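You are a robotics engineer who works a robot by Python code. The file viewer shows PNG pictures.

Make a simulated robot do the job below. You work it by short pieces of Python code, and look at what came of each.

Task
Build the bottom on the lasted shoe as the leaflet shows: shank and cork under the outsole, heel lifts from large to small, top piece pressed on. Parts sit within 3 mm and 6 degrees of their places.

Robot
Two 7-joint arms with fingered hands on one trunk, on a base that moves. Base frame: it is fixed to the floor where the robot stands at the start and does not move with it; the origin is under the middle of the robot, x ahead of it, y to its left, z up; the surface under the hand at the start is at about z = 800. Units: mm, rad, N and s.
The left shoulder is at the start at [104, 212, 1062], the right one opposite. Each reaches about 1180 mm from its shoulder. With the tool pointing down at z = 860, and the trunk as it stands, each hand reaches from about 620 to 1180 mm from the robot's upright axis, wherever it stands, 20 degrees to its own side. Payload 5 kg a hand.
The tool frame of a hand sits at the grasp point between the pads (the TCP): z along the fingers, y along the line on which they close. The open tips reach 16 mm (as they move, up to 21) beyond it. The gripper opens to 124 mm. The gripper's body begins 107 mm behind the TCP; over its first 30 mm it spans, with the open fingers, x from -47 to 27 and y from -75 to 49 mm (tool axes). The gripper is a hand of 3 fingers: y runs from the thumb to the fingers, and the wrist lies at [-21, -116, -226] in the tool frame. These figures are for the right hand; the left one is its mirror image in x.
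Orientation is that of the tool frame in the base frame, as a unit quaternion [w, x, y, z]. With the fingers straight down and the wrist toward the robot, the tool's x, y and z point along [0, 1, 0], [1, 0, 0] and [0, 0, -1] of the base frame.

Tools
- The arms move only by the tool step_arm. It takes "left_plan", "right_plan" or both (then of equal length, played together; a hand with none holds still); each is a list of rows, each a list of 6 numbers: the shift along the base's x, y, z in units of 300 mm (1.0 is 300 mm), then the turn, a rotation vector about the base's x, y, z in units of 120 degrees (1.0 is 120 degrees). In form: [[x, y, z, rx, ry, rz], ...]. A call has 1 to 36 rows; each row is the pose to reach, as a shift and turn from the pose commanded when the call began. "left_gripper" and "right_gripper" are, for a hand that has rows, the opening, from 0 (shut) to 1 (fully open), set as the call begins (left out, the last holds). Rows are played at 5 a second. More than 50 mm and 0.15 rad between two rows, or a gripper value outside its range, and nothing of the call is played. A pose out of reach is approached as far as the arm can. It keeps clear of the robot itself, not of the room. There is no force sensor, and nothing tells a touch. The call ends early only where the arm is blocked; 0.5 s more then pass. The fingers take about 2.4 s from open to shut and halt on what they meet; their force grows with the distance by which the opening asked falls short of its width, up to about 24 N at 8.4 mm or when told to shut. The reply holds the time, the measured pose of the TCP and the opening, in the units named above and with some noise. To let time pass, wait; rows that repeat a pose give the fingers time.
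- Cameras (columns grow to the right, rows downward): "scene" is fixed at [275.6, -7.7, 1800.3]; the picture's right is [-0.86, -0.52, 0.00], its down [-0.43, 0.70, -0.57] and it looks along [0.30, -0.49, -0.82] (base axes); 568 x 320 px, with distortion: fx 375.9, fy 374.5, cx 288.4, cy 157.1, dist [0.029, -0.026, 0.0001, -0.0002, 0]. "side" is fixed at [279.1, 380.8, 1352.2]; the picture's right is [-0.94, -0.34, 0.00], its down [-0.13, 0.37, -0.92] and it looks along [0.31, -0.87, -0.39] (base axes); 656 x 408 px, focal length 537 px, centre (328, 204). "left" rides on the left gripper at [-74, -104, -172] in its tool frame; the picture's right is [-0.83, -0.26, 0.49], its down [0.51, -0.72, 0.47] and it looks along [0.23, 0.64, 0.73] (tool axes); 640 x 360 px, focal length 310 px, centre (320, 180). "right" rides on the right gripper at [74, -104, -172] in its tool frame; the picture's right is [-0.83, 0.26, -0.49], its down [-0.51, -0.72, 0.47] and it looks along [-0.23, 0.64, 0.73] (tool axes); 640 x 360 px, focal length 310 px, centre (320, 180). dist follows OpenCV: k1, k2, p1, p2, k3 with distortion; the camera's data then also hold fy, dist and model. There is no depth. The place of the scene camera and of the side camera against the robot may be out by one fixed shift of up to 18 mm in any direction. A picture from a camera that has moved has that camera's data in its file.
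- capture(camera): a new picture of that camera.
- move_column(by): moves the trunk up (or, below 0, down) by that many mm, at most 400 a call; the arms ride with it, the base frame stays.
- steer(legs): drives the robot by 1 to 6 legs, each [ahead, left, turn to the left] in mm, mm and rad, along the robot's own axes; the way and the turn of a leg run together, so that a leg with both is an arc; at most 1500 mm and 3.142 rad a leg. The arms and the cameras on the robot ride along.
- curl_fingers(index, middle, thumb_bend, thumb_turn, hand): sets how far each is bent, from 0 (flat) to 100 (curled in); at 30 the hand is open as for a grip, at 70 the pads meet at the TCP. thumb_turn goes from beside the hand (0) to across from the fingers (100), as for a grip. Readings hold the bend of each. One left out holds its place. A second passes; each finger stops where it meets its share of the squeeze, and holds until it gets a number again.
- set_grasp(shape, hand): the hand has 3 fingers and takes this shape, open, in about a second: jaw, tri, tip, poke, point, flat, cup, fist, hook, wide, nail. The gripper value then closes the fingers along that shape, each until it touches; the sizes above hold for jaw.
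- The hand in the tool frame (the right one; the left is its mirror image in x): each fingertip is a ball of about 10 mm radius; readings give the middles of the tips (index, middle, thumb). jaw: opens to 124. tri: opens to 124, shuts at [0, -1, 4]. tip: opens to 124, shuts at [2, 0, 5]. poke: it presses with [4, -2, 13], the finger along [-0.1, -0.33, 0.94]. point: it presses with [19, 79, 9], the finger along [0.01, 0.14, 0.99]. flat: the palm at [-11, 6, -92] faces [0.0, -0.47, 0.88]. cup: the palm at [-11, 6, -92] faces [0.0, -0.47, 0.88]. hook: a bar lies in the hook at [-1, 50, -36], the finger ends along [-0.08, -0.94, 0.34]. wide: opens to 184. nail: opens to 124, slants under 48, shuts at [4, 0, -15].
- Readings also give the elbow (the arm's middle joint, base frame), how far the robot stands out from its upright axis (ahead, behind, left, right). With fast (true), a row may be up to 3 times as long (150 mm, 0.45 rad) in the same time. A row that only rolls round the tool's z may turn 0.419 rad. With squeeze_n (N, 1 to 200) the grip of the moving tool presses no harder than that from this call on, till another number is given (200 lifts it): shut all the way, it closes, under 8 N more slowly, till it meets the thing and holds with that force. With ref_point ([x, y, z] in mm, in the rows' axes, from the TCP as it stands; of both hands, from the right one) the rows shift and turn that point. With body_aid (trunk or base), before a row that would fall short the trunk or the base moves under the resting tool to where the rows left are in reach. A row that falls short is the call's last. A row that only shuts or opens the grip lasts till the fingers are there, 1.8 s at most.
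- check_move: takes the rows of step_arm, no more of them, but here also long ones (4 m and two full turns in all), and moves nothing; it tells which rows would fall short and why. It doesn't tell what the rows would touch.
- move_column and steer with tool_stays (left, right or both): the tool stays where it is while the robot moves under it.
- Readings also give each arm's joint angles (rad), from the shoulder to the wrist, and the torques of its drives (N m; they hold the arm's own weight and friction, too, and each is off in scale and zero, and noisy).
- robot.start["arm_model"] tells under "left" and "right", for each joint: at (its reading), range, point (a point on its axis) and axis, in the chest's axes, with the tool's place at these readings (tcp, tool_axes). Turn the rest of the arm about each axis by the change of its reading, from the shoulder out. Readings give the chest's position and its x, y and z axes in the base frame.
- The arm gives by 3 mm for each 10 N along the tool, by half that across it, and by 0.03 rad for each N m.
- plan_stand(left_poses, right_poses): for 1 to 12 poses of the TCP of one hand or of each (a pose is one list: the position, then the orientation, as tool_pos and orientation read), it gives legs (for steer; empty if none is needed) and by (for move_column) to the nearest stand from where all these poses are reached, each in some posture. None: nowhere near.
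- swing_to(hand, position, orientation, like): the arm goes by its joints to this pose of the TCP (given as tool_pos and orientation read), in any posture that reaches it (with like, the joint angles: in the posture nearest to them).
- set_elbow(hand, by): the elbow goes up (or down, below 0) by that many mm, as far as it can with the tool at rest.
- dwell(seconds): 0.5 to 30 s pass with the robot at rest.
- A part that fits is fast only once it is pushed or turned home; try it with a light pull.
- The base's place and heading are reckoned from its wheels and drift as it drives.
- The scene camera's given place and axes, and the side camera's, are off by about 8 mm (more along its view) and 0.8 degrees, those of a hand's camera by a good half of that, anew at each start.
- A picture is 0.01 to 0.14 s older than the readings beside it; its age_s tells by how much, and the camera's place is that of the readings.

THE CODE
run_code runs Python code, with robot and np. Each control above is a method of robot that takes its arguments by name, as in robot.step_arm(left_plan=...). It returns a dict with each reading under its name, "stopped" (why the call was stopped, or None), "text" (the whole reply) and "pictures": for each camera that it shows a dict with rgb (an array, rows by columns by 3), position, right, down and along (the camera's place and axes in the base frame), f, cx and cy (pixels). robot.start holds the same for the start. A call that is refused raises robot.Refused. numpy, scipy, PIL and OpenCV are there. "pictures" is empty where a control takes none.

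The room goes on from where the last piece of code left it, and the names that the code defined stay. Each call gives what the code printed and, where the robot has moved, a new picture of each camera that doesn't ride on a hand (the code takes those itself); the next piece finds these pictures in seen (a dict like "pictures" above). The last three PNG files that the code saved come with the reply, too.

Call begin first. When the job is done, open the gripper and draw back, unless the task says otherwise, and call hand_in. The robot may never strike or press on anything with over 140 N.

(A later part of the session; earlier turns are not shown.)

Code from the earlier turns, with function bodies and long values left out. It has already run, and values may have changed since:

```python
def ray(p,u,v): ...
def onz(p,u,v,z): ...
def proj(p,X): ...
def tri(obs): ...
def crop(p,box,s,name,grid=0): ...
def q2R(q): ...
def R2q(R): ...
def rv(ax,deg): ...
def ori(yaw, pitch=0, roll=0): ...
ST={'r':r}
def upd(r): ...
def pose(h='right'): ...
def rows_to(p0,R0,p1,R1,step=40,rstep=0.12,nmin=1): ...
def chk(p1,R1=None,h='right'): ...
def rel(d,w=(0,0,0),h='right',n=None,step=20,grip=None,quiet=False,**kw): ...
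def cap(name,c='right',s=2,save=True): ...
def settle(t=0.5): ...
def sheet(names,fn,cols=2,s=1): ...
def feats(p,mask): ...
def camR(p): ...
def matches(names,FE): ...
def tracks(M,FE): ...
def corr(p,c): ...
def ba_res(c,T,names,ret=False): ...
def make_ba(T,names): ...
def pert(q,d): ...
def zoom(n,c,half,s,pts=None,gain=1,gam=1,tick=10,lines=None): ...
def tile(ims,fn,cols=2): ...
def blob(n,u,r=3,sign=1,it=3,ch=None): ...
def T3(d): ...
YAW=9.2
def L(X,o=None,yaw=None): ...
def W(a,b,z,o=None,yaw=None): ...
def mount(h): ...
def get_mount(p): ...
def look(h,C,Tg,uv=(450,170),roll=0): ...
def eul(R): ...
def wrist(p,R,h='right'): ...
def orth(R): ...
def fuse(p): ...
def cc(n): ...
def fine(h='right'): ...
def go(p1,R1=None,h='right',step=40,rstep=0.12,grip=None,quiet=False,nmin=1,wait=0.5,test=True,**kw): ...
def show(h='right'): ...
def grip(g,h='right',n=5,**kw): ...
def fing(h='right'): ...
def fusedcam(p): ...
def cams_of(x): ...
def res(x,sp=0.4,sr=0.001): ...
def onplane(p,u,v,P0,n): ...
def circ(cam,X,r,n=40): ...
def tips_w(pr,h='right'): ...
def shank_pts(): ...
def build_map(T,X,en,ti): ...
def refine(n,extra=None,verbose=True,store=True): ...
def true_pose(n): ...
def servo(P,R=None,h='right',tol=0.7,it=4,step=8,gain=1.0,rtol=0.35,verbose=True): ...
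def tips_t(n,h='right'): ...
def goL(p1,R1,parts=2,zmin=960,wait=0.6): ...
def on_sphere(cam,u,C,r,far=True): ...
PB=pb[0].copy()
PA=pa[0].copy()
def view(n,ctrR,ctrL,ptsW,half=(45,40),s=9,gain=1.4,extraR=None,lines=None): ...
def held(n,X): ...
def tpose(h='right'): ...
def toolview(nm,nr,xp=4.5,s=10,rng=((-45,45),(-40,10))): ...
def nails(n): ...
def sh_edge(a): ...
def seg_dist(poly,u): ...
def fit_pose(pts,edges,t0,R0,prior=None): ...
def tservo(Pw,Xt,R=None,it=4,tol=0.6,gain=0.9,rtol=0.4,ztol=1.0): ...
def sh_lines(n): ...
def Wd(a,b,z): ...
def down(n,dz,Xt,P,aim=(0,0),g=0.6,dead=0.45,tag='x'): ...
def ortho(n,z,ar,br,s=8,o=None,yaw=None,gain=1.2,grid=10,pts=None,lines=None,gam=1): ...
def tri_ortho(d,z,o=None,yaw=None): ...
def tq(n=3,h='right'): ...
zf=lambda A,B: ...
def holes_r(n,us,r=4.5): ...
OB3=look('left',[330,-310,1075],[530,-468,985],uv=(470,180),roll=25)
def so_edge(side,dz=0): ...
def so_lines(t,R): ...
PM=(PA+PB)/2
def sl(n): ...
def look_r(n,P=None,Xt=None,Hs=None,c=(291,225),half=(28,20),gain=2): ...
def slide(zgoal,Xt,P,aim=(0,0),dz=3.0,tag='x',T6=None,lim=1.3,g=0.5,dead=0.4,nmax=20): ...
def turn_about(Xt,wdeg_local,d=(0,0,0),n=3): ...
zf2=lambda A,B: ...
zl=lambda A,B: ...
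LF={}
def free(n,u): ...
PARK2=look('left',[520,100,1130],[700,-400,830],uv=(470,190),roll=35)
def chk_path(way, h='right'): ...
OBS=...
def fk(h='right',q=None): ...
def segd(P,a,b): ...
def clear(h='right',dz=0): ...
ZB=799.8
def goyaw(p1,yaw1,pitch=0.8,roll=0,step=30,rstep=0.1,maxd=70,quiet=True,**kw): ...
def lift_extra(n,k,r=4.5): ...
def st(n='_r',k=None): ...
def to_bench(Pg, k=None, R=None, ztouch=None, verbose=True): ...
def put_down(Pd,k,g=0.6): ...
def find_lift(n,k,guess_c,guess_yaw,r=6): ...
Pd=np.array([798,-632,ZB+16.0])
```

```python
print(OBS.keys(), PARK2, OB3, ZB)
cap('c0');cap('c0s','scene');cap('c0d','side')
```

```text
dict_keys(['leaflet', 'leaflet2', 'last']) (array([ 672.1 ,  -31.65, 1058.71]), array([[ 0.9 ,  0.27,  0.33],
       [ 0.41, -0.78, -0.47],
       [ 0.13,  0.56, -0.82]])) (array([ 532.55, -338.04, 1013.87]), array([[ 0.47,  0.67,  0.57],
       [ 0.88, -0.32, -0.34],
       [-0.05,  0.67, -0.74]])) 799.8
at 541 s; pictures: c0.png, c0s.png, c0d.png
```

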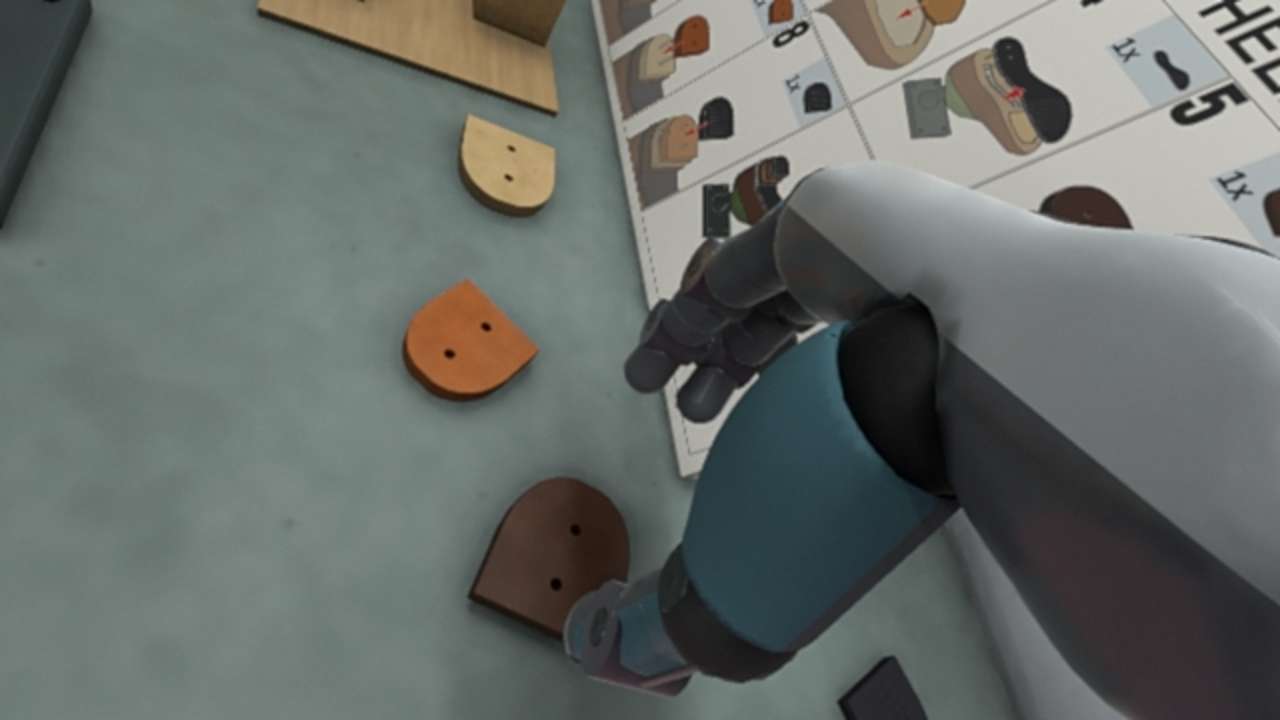

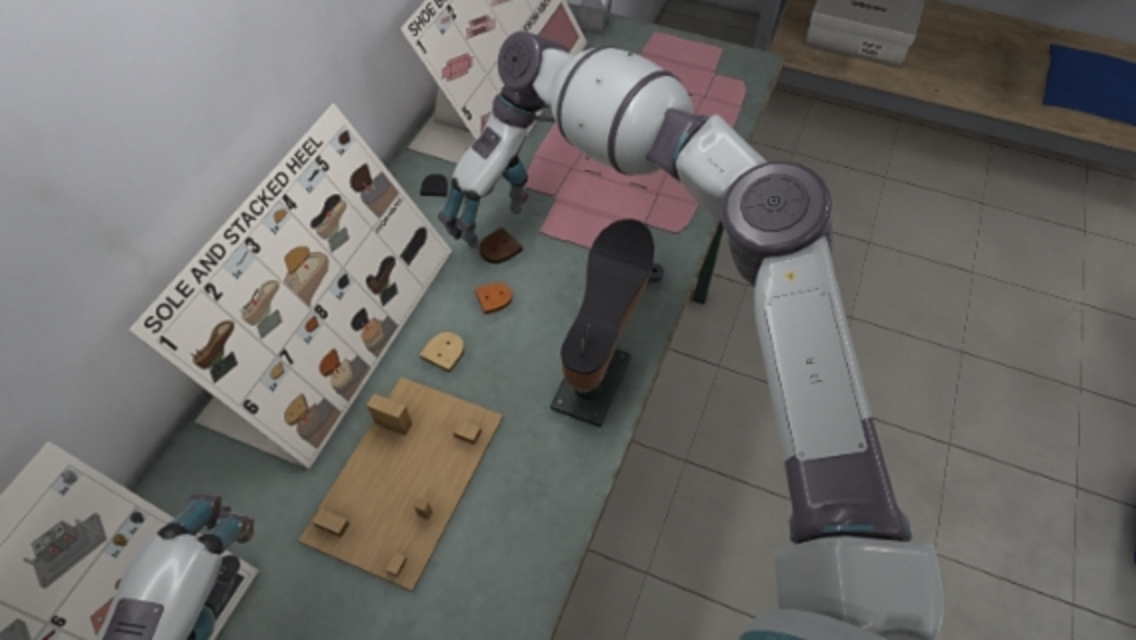

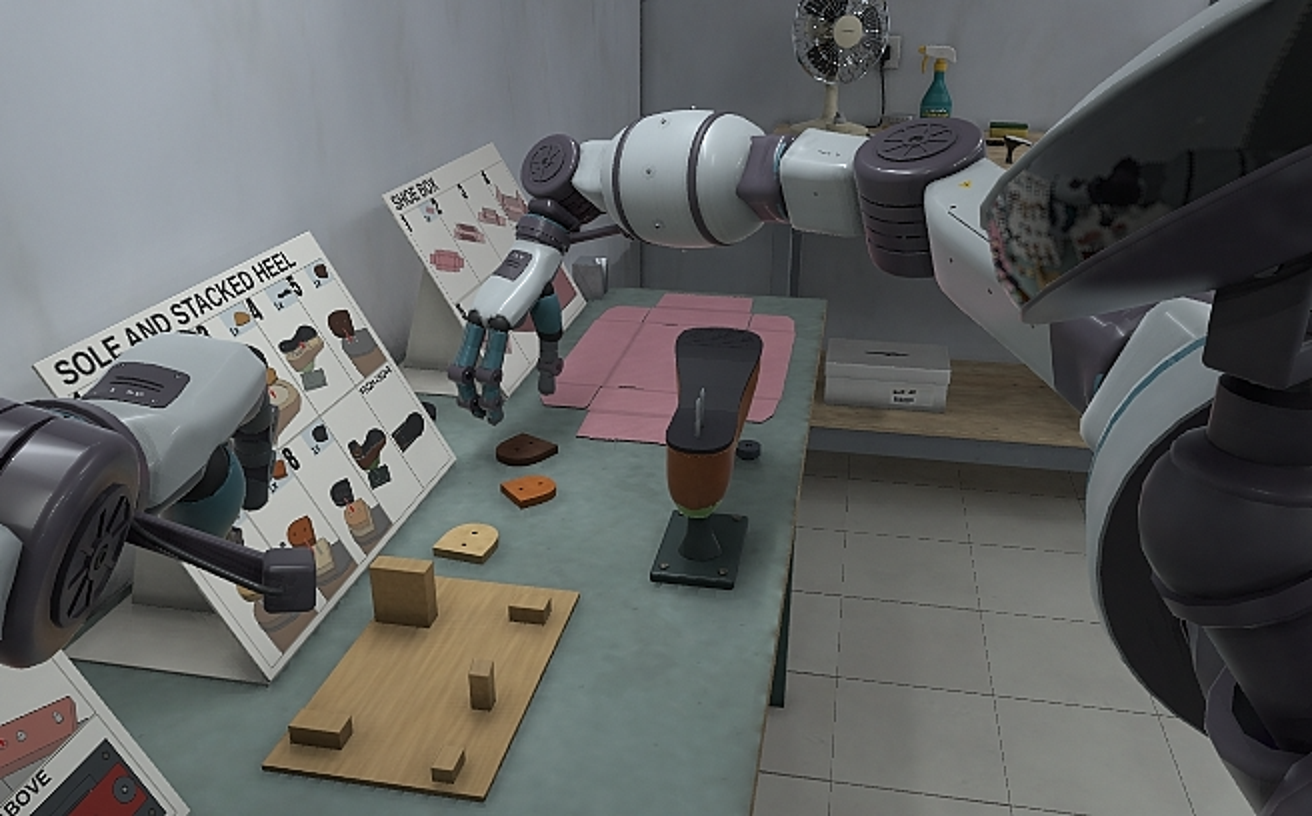

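```python
k='brown';yw=LF[k]['yaw'];Pg=W(0,-8,816.5,LF[k]['c'],yw);print(Pg)
print(chk_path([(Pg+[0,0,60],yw,0.8),(Pg,yw,0.8)]))
goyaw(Pg+[0,0,60],yw,maxd=46);show();print(clear(dz=-60),clear())
cap('c1');cap('c1d','side')
```

```text
[ 796.54 -647.02  816.5 ]
('every row is in reach', [0, 0, 0, 1])
right t 545.7 pos [ 797.76 -647.44  876.04] yaw,roll,pitch [-18.33   0.19   1.08] open 75.6 q [-0.05  1.93  0.47  1.54  1.46 -0.76  0.67] elb [242.2, -655.3, 1193.9]
{'upper': (271, 'last'), 'fore': (14, 'last'), 'wrist': (39, 'last'), 'hand': (54, 'last'), 'cam': (74, 'last')} {'upper': (271, 'last'), 'fore': (62, 'last'), 'wrist': (75, 'last'), 'hand': (93, 'leaflet'), 'cam': (112, 'last')}
at 546 s; pictures: scene, side, c1.png, c1d.png
```

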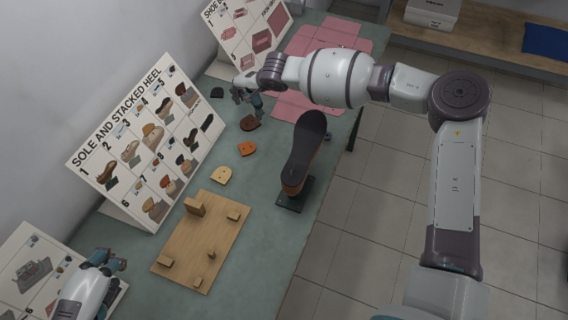

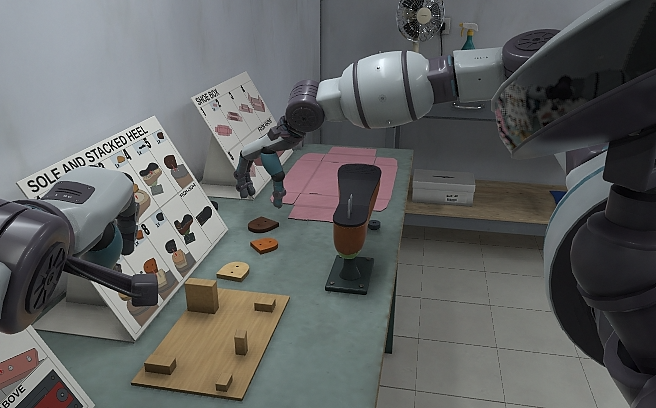

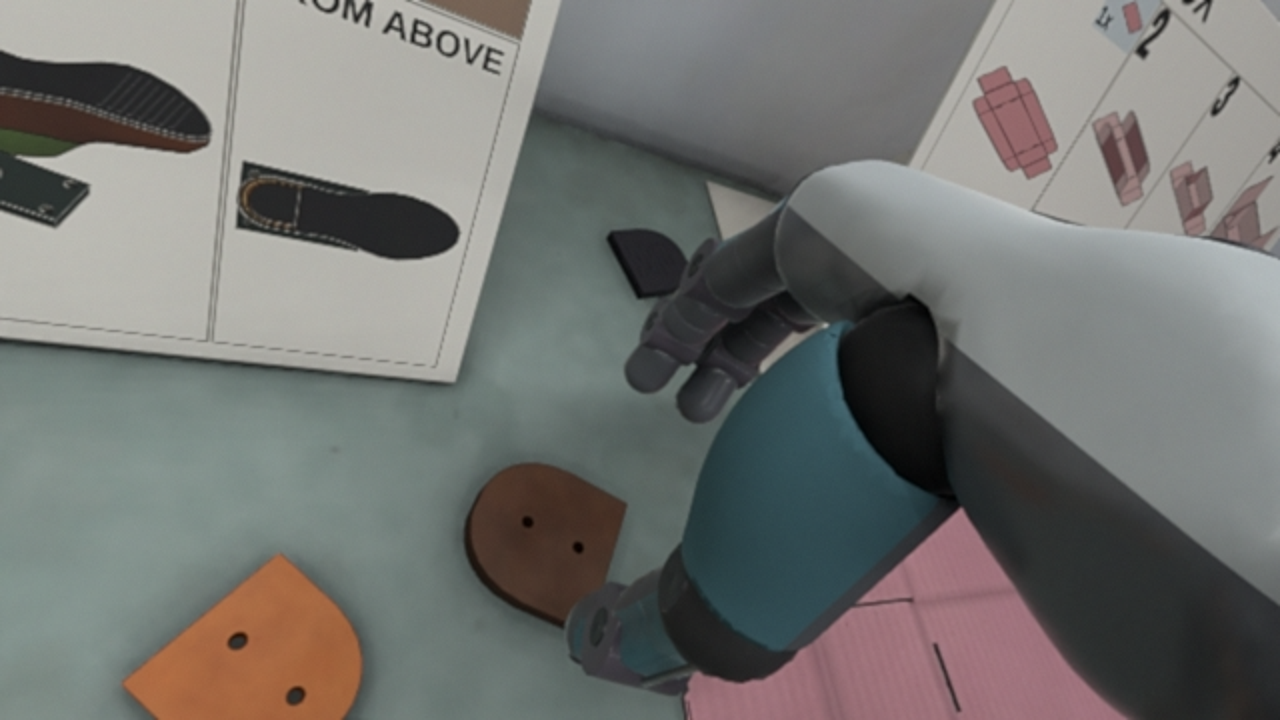

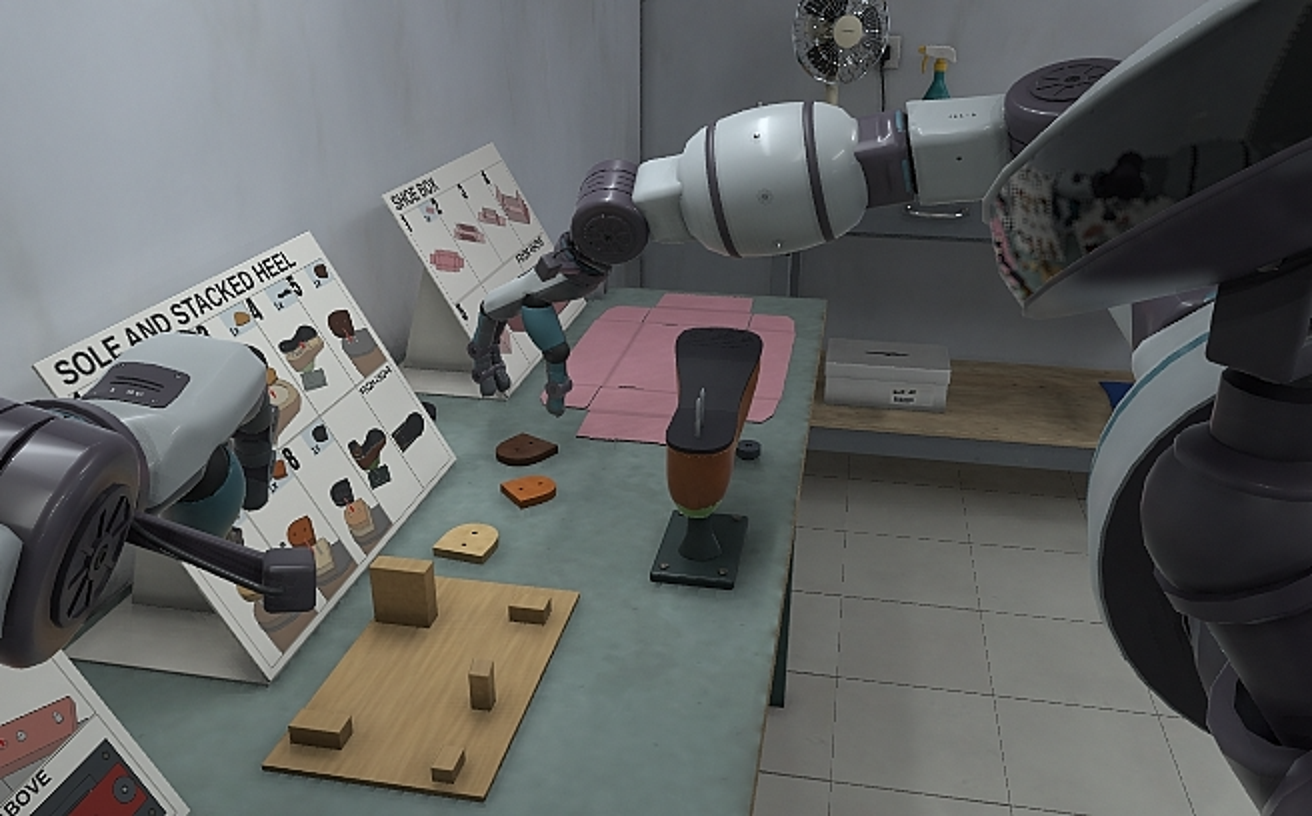

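```python
upd(robot.set_elbow(hand='right',by=60));settle(0.5);show();print(clear(dz=-60))
rel([0,0,-10],step=4,quiet=True);settle(0.5)
cap('c2',save=False);refine('c2');find_lift('c2',k,LF[k]['c'],LF[k]['yaw'])
yw=LF[k]['yaw'];Pg=W(0,-8,816.5,LF[k]['c'],yw)
t,R=st(k=k);print(t,eul(R))
rel(Pg+[0,0,22]-t,step=12,quiet=True);settle(0.5);print(clear(dz=-22))
t,R=st(k=k);rel(Pg+[0,0,12]-t,step=4,quiet=True);settle(0.5)
t,R=st(k=k);print(t-Pg,eul(R));cap('c3');refine('c3',extra=lift_extra('c3',k));print(L(tips_t('c3'),LF[k]['c'],yw));fing()
```

```text
right t 547.4 pos [ 797.76 -647.43  876.01] yaw,roll,pitch [-18.31   0.18   1.07] open 75.6 q [ 0.06  2.05  0.23  1.54  1.59 -0.62  0.67] elb [256.4, -631.0, 1245.0]
{'upper': (291, 'last'), 'fore': (24, 'last'), 'wrist': (40, 'last'), 'hand': (55, 'last'), 'cam': (75, 'last')}
c2 n 17 d [ 0.15  0.32 -0.52] [ 0.03 -0.02 -0.05] res 1.46 -> 1.59
brown [ 799.15 -639.72  809.7 ] yaw -17.805433643587904 dist 24.08221744447066
[ 798.88 -647.47  866.48] [-18.3    0.2    1.26]
{'upper': (279, 'last'), 'fore': (23, 'last'), 'wrist': (39, 'last'), 'hand': (54, 'last'), 'cam': (74, 'last')}
[ 0.87  0.28 11.41] [-18.26   0.09   1.24]
c3 n 9 d [ 0.22 -0.34  0.03] [ 0.   -0.   -0.02] res 1.21 -> 0.28
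[[  32.95    0.21    9.61]
 [  52.38  -34.81   17.87]
 [ 750.89 -631.71  824.27]]
open 75.6 bend [46.0, 46.0, 46.0, 99.0] tips [[12.6, 47.6, 5.1], [-11.4, 47.5, 5.6], [0.2, -49.0, 3.1]]
at 552 s; pictures: scene, side, c3.png
```

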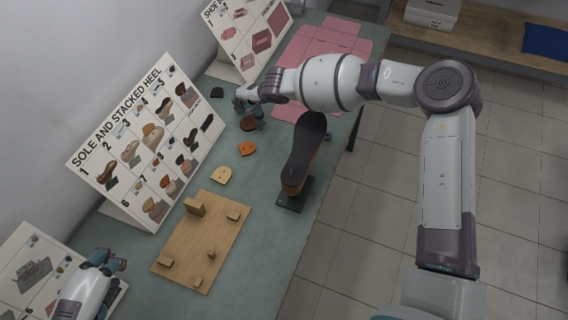

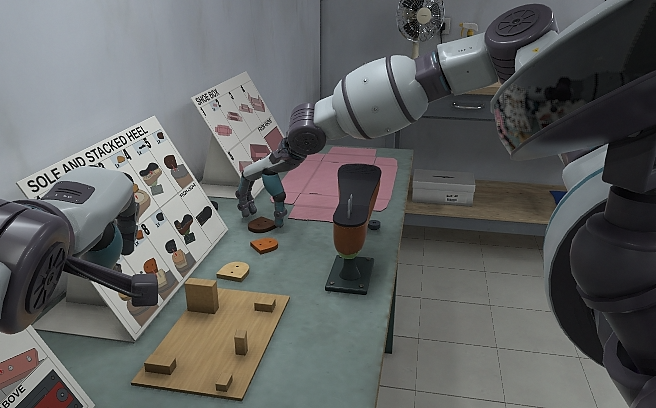

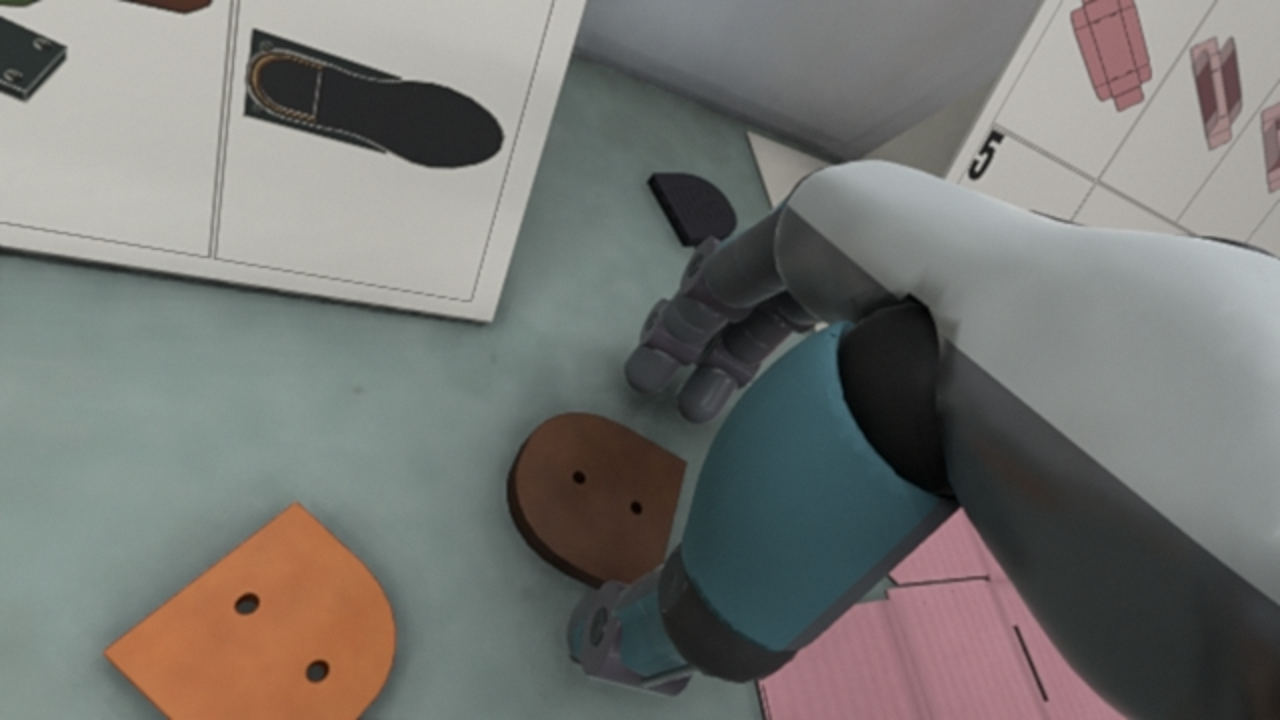

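```python
rel([-0.6,-0.2,-7],step=3,quiet=True);settle(0.5)
t,R=st(k=k);print(t-Pg,tq(2)[[3,4,5,6]])
d=Pg-t;rel([0.6*d[0],0.6*d[1],d[2]+1.5],step=1.5,quiet=True);settle(0.5)
t,R=st(k=k);print(t-Pg,tq(2)[[3,4,5,6]])
d=Pg-t;rel([0.6*d[0],0.6*d[1],d[2]],step=1.5,quiet=True);settle(0.5)
t,R=st(k=k);print(t-Pg,eul(R),tq(2)[[3,4,5,6]])
cap('c4');refine('c4',extra=lift_extra('c4',k));print([L(x,LF[k]['c'],yw) for x in tips_t('c4')])
```

```text
[-0.76 -0.08  4.76] [-4.99 -0.15  1.25  0.12]
[-0.8   0.    1.44] [-4.43 -0.33  1.19  0.1 ]
[-0.83 -0.01  1.43] [-18.29   0.11   1.2 ] [-3.34 -0.12  1.34  0.04]
c4 n 11 d [-0.14 -0.42 -0.08] [-0.06  0.   -0.05] res 1.33 -> 0.12
[array([ 46.99,   3.88, 813.88]), array([ 46.68, -20.12, 813.33]), array([-49.74,  -7.66, 813.86])]
at 557 s; pictures: scene, side, c4.png
```

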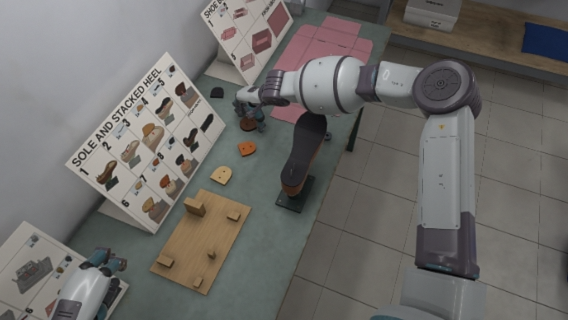

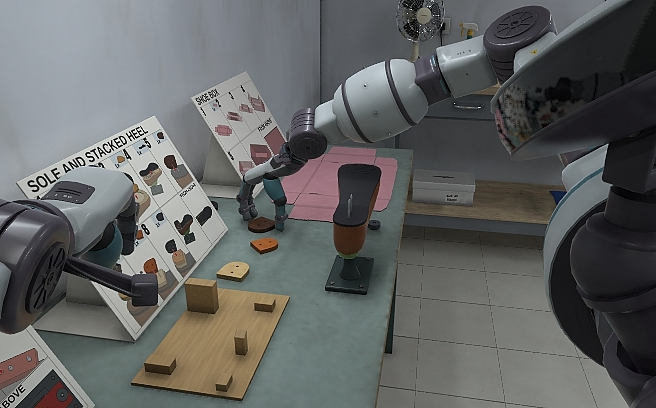

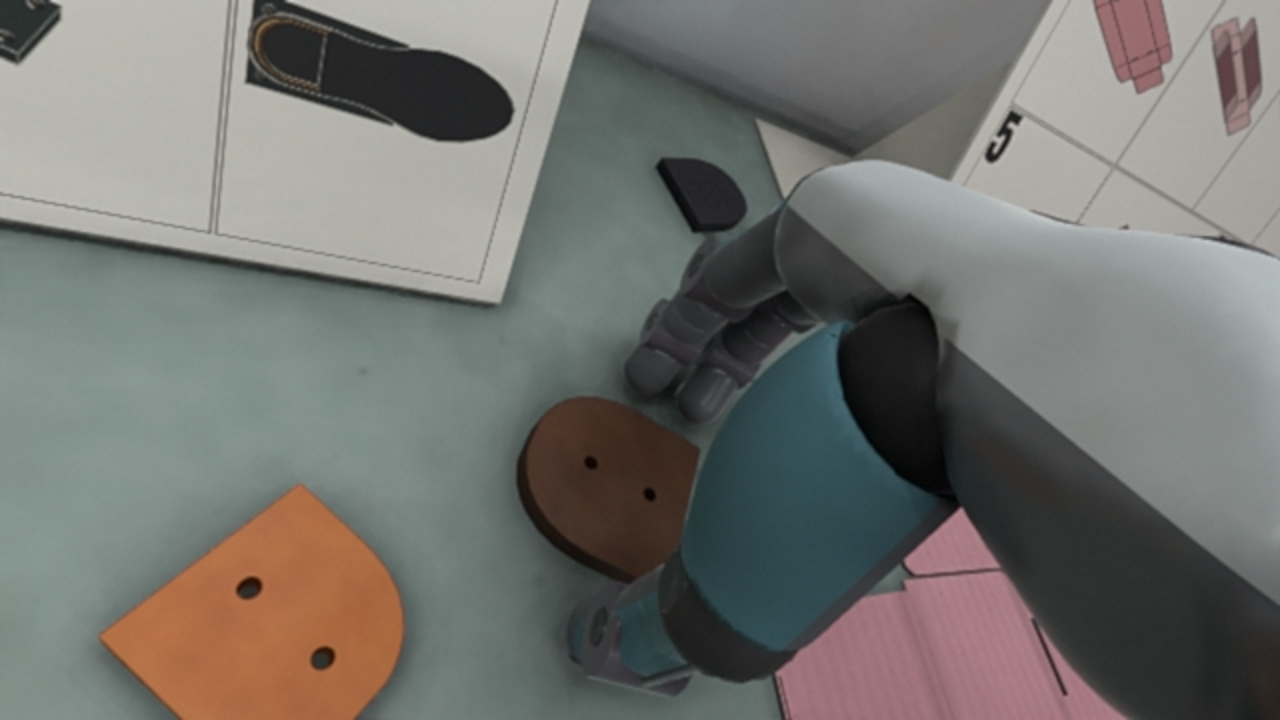

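```python
rel([0.6,0,-1.3],quiet=True);settle(0.5)
t,R=st(k=k);print(t-Pg,eul(R),tq(3)[[1,3,4,5,6]],ST['r']['right_tool_pos'] if 'right_tool_pos' in ST['r'] else None)
fing()
```

```text
[-0.12  0.2  -0.41] [-18.25   0.16   1.14] [20.96 -4.35 -0.24  1.34  0.22] [795.2, -645.4, 816.6]
open 74.7 bend [46.0, 46.0, 46.0, 100.0] tips [[12.6, 47.6, 5.1], [-11.4, 47.5, 5.6], [-0.2, -48.1, 4.2]]
at 559 s; pictures: scene, side
```

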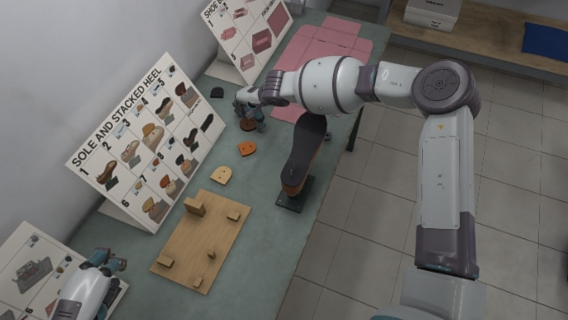

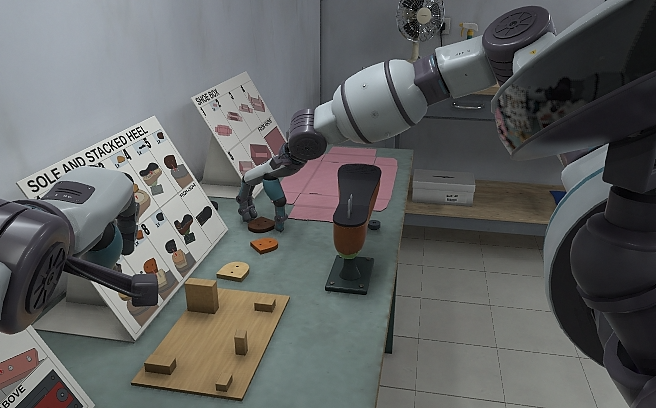

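```python
grip(0.0,n=8,squeeze_n=8);settle(0.5);fing()
cap('c5');refine('c5');t,R=true_pose('c5');print(t-Pg,eul(R),tq(2)[[3,4,5,6]])
old=dict(LF[k]);find_lift('c5',k,LF[k]['c'],LF[k]['yaw']);print([L(x,LF[k]['c'],LF[k]['yaw']) for x in tips_t('c5')])
```

```text
open 52.4 bend [54.0, 54.0, 52.0, 100.0] tips [[13.3, 33.8, 4.9], [-12.4, 34.0, 5.1], [0.3, -40.6, 2.6]]
c5 n 10 d [ 0.71 -0.98 -0.46] [-0.08 -0.01 -0.01] res 3.47 -> 0.31
[-0.17  0.24 -0.23] [-18.32   0.15   1.17] [-3.35 -0.26  1.42  0.1 ]
brown [ 796.81 -638.8   809.7 ] yaw -19.150047892375312 dist 24.08649182187546
[array([ 36.16,   5.87, 812.1 ]), array([ 36.73, -19.83, 811.83]), array([-38.08,  -8.21, 812.84])]
at 563 s; pictures: scene, side, c5.png
```

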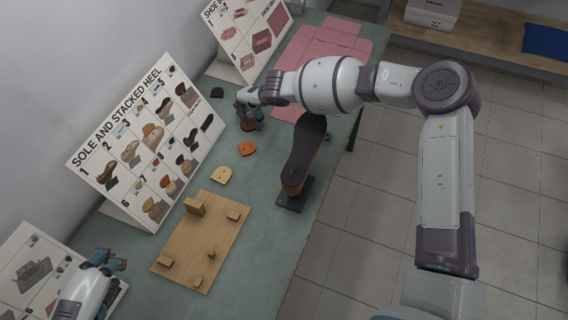

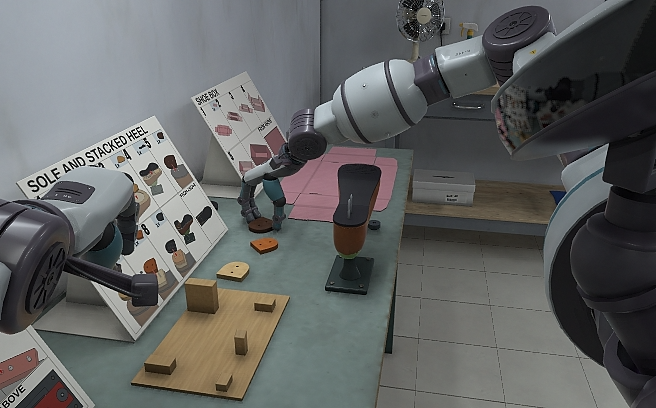

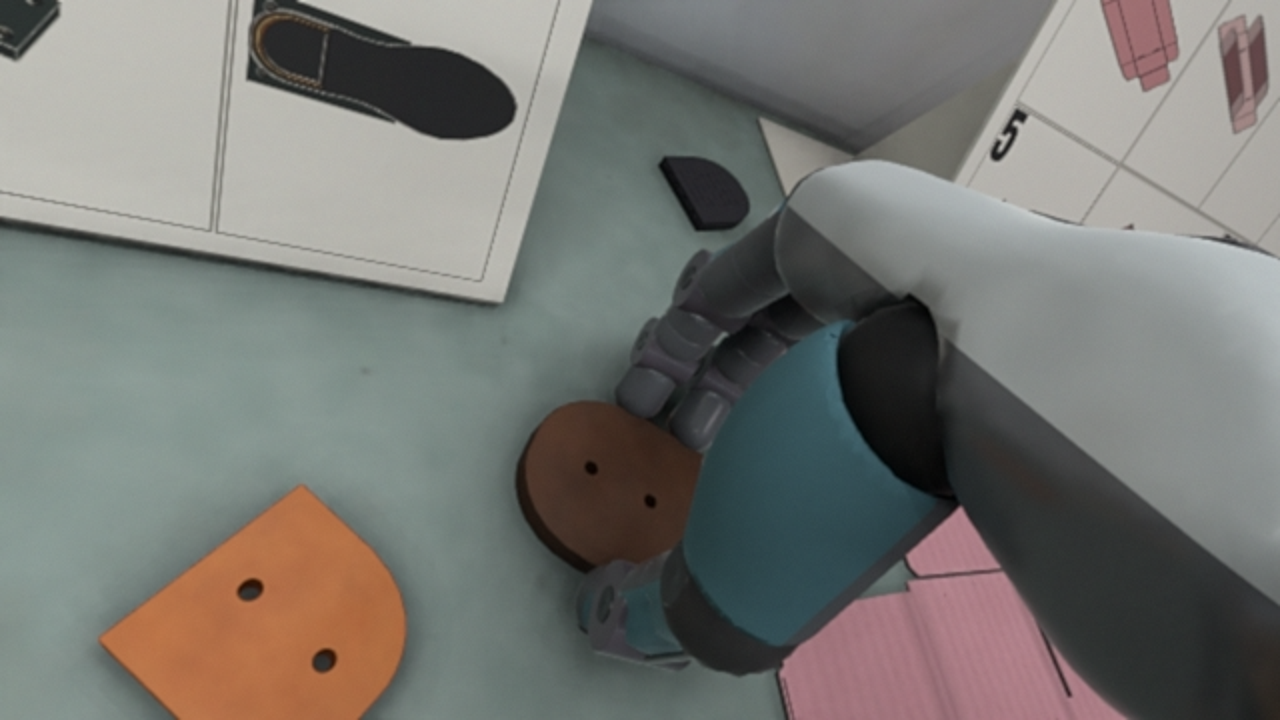

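```python
def holes_px(n,uv,r=3.5): return np.array([blob(n,blob(n,u,5,-1),r,-1) for u in uv])
h0=holes_px('c5',[proj(cc('c5'),LF[k]['A']),proj(cc('c5'),LF[k]['B'])]);print(h0)
t,R=true_pose('c5');HT0=np.array([(LF[k][x]-t)@R for x in 'AB']);print(HT0)
rel([0,0,6],step=2,quiet=True);settle(0.5);cap('c6',save=False);print(holes_px('c6',h0));fing()
rel([0,0,14],step=4,quiet=True);settle(1.5);cap('c7');print(holes_px('c7',h0));fing()
```

```text
[[295.23 233.63]
 [324.69 250.21]]
[[19.99 -2.3   6.58]
 [-4.09 -2.65  6.51]]
[[295.24 233.6 ]
 [324.55 250.24]]
open 52.4 bend [54.0, 54.0, 53.0, 100.0] tips [[13.3, 33.8, 4.9], [-12.4, 34.0, 5.1], [0.3, -40.6, 2.6]]
[[295.22 233.61]
 [324.58 250.21]]
open 52.4 bend [54.0, 54.0, 53.0, 100.0] tips [[13.3, 33.8, 4.9], [-12.4, 34.0, 5.1], [0.3, -40.6, 2.6]]
at 567 s; pictures: scene, side, c7.png
```

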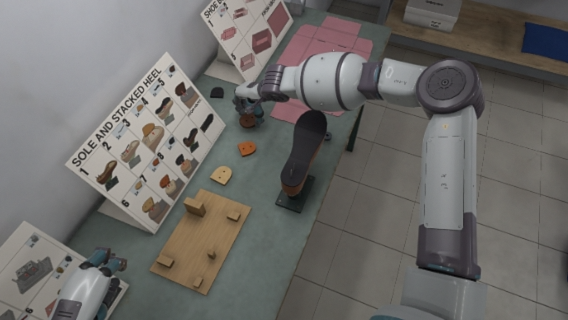

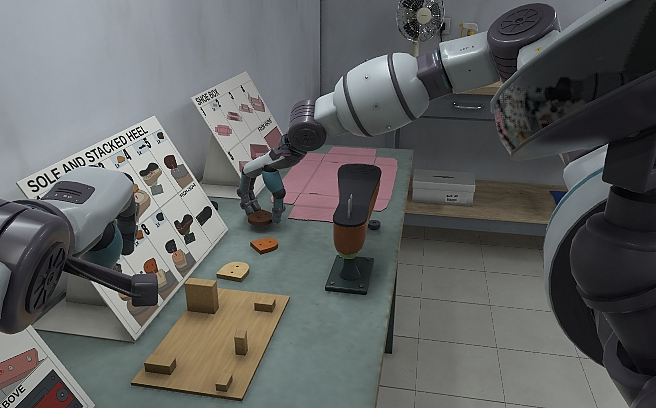

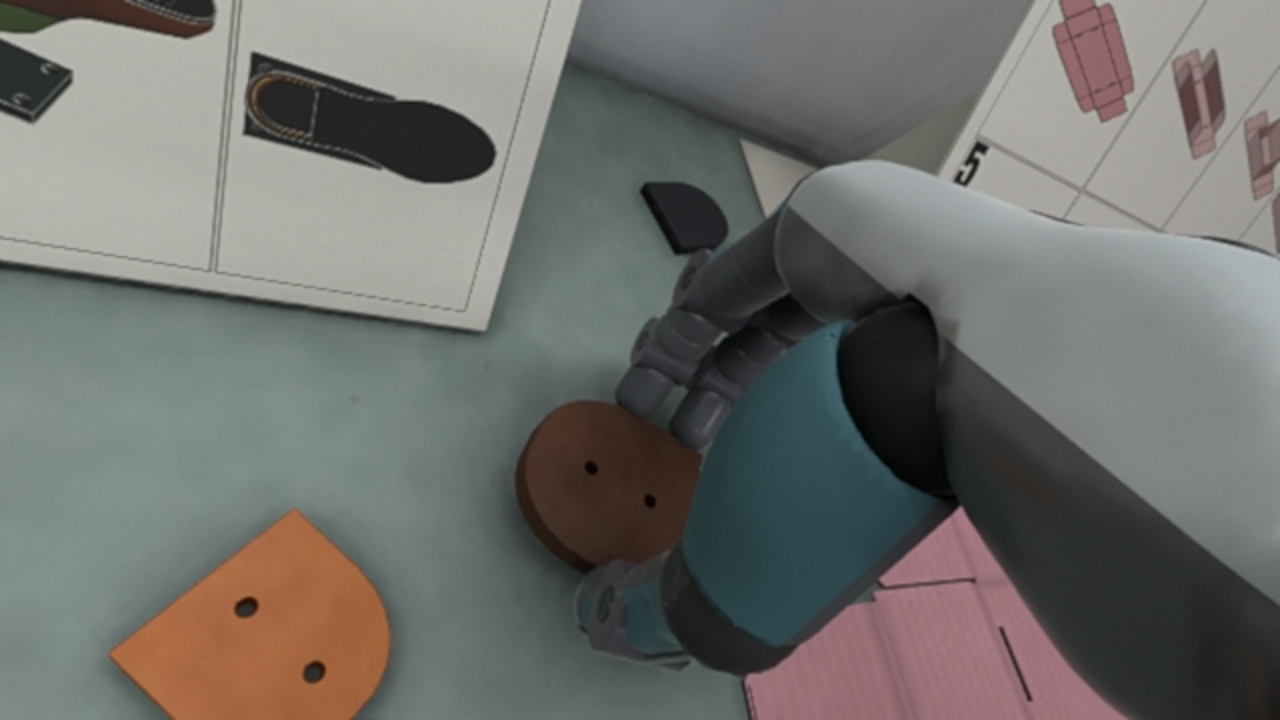

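```python
t5,R5=true_pose('c5');Rlev=rv([0,0,1],YAW-LF[k]['yaw'])@R5;print(eul(Rlev))
HT=HT0.copy();Xm=HT.mean(0);print(PM,PA,PB)
p0,R0=fine();go([p0[0],p0[1],1045],R0,step=20,quiet=True)
Pt=PM+[0,0,45]-Rlev@Xm;print(Pt)
go([Pt[0],Pt[1],1045],Rlev,step=20,rstep=0.06);print(clear(),clear(dz=-90))
cap('c8');print(holes_px('c8',h0));fing()
```

```text
[10.03  0.15  1.17]
[ 529.12 -465.31  980.04] [ 527.22 -453.45  979.96] [ 531.03 -477.17  980.12]
[ 532.82 -472.75 1031.61]
right t 574.4 pos [ 532.99 -474.38 1044.14] yaw,roll,pitch [10.04  0.2   1.29] open 51.7 q [ 1.42  1.99 -0.5   2.2   1.84 -0.99  0.26] elb [-2.0, -655.2, 1218.8]
{'upper': (402, 'last'), 'fore': (256, 'last'), 'wrist': (199, 'last'), 'hand': (111, 'last'), 'cam': (237, 'last')} {'upper': (402, 'last'), 'fore': (199, 'last'), 'wrist': (117, 'last'), 'hand': (23, 'last'), 'cam': (161, 'last')}
[[294.8  233.29]
 [324.2  250.18]]
open 51.7 bend [54.0, 55.0, 53.0, 100.0] tips [[13.3, 33.8, 4.9], [-12.4, 34.0, 5.1], [0.6, -40.1, 3.3]]
at 574 s; pictures: scene, side, c8.png
```

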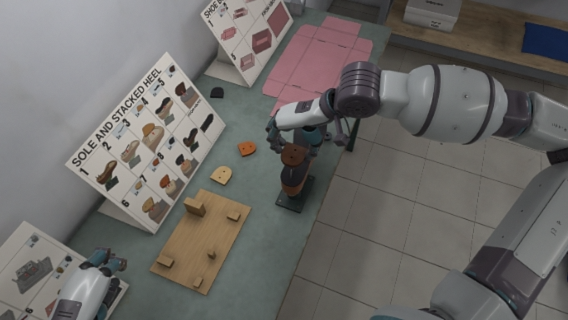

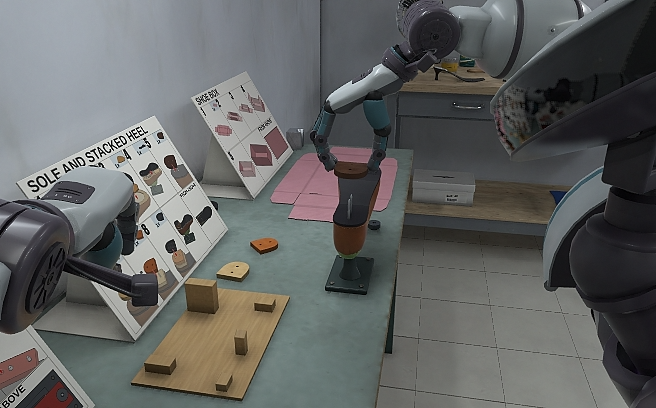

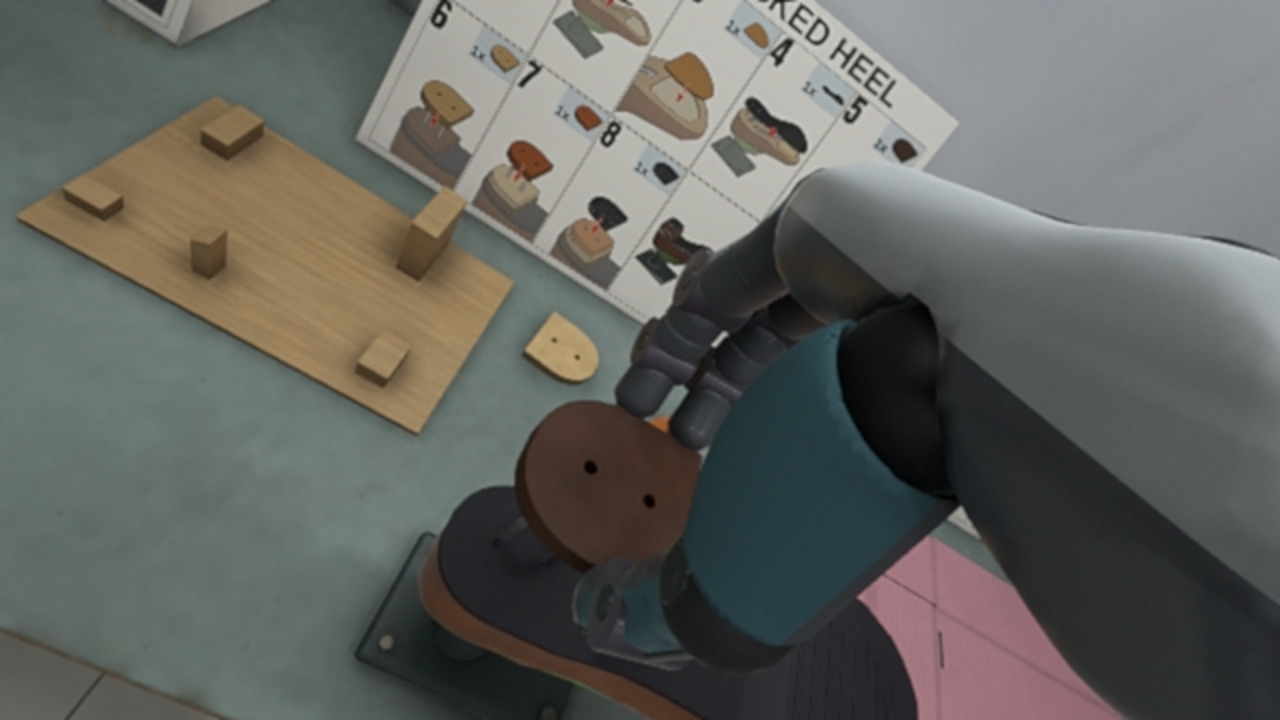

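```python
goL(*OB3,parts=3)
t,R=st();rel(PM+[0,0,24]-(t+R@Xm),step=6,quiet=True);settle(0.5)
tservo(PM+[0,0,20],Xm,Rlev,it=2,gain=0.8)
cap('c9');cap('c9l','left');refine('c9');refine('c9l');print(holes_px('c9',h0));fing()
ims=[zoom(m,proj(cc(m),PM+[0,0,10]),(45,40),9,pts=[proj(cc(m),[PA,PB]),proj(cc(m),held('c9',HT))],gain=1.6) for m in ('c9','c9l')];tile(ims,'z1.png',2)
```

```text
left t 579.5 pos [ 531.57 -338.47 1013.39] yaw,roll,pitch [-28.01  -2.54  41.83] open 11.9 q [ 2.17 -0.03 -1.47  2.21  0.21 -1.76  1.54] elb [581.8, 162.6, 1056.6]
 err(a,b,z) [-1.32 -0.67 -5.3 ] [-0.01  0.07  0.01]
 err(a,b,z) [-0.83  1.74  0.66] [-0.09  0.11 -0.12]
 err(a,b,z) [ 0.09 -0.86 -0.53] [-0.05  0.06 -0.05]
c9 n 237 d [-0.4  -0.07  0.26] [ 0.   -0.02  0.08] res 0.55 -> 0.29
c9l n 74 d [-0.05  0.19 -0.13] [-0.07  0.02  0.03] res 0.41 -> 0.36
[[294.78 234.05]
 [324.46 250.25]]
open 50.7 bend [54.0, 54.0, 54.0, 100.0] tips [[12.1, 34.4, 6.3], [-12.4, 34.0, 5.1], [-0.1, -40.2, 2.8]]
at 584 s; pictures: scene, side, c9.png, c9l.png, z1.png
```

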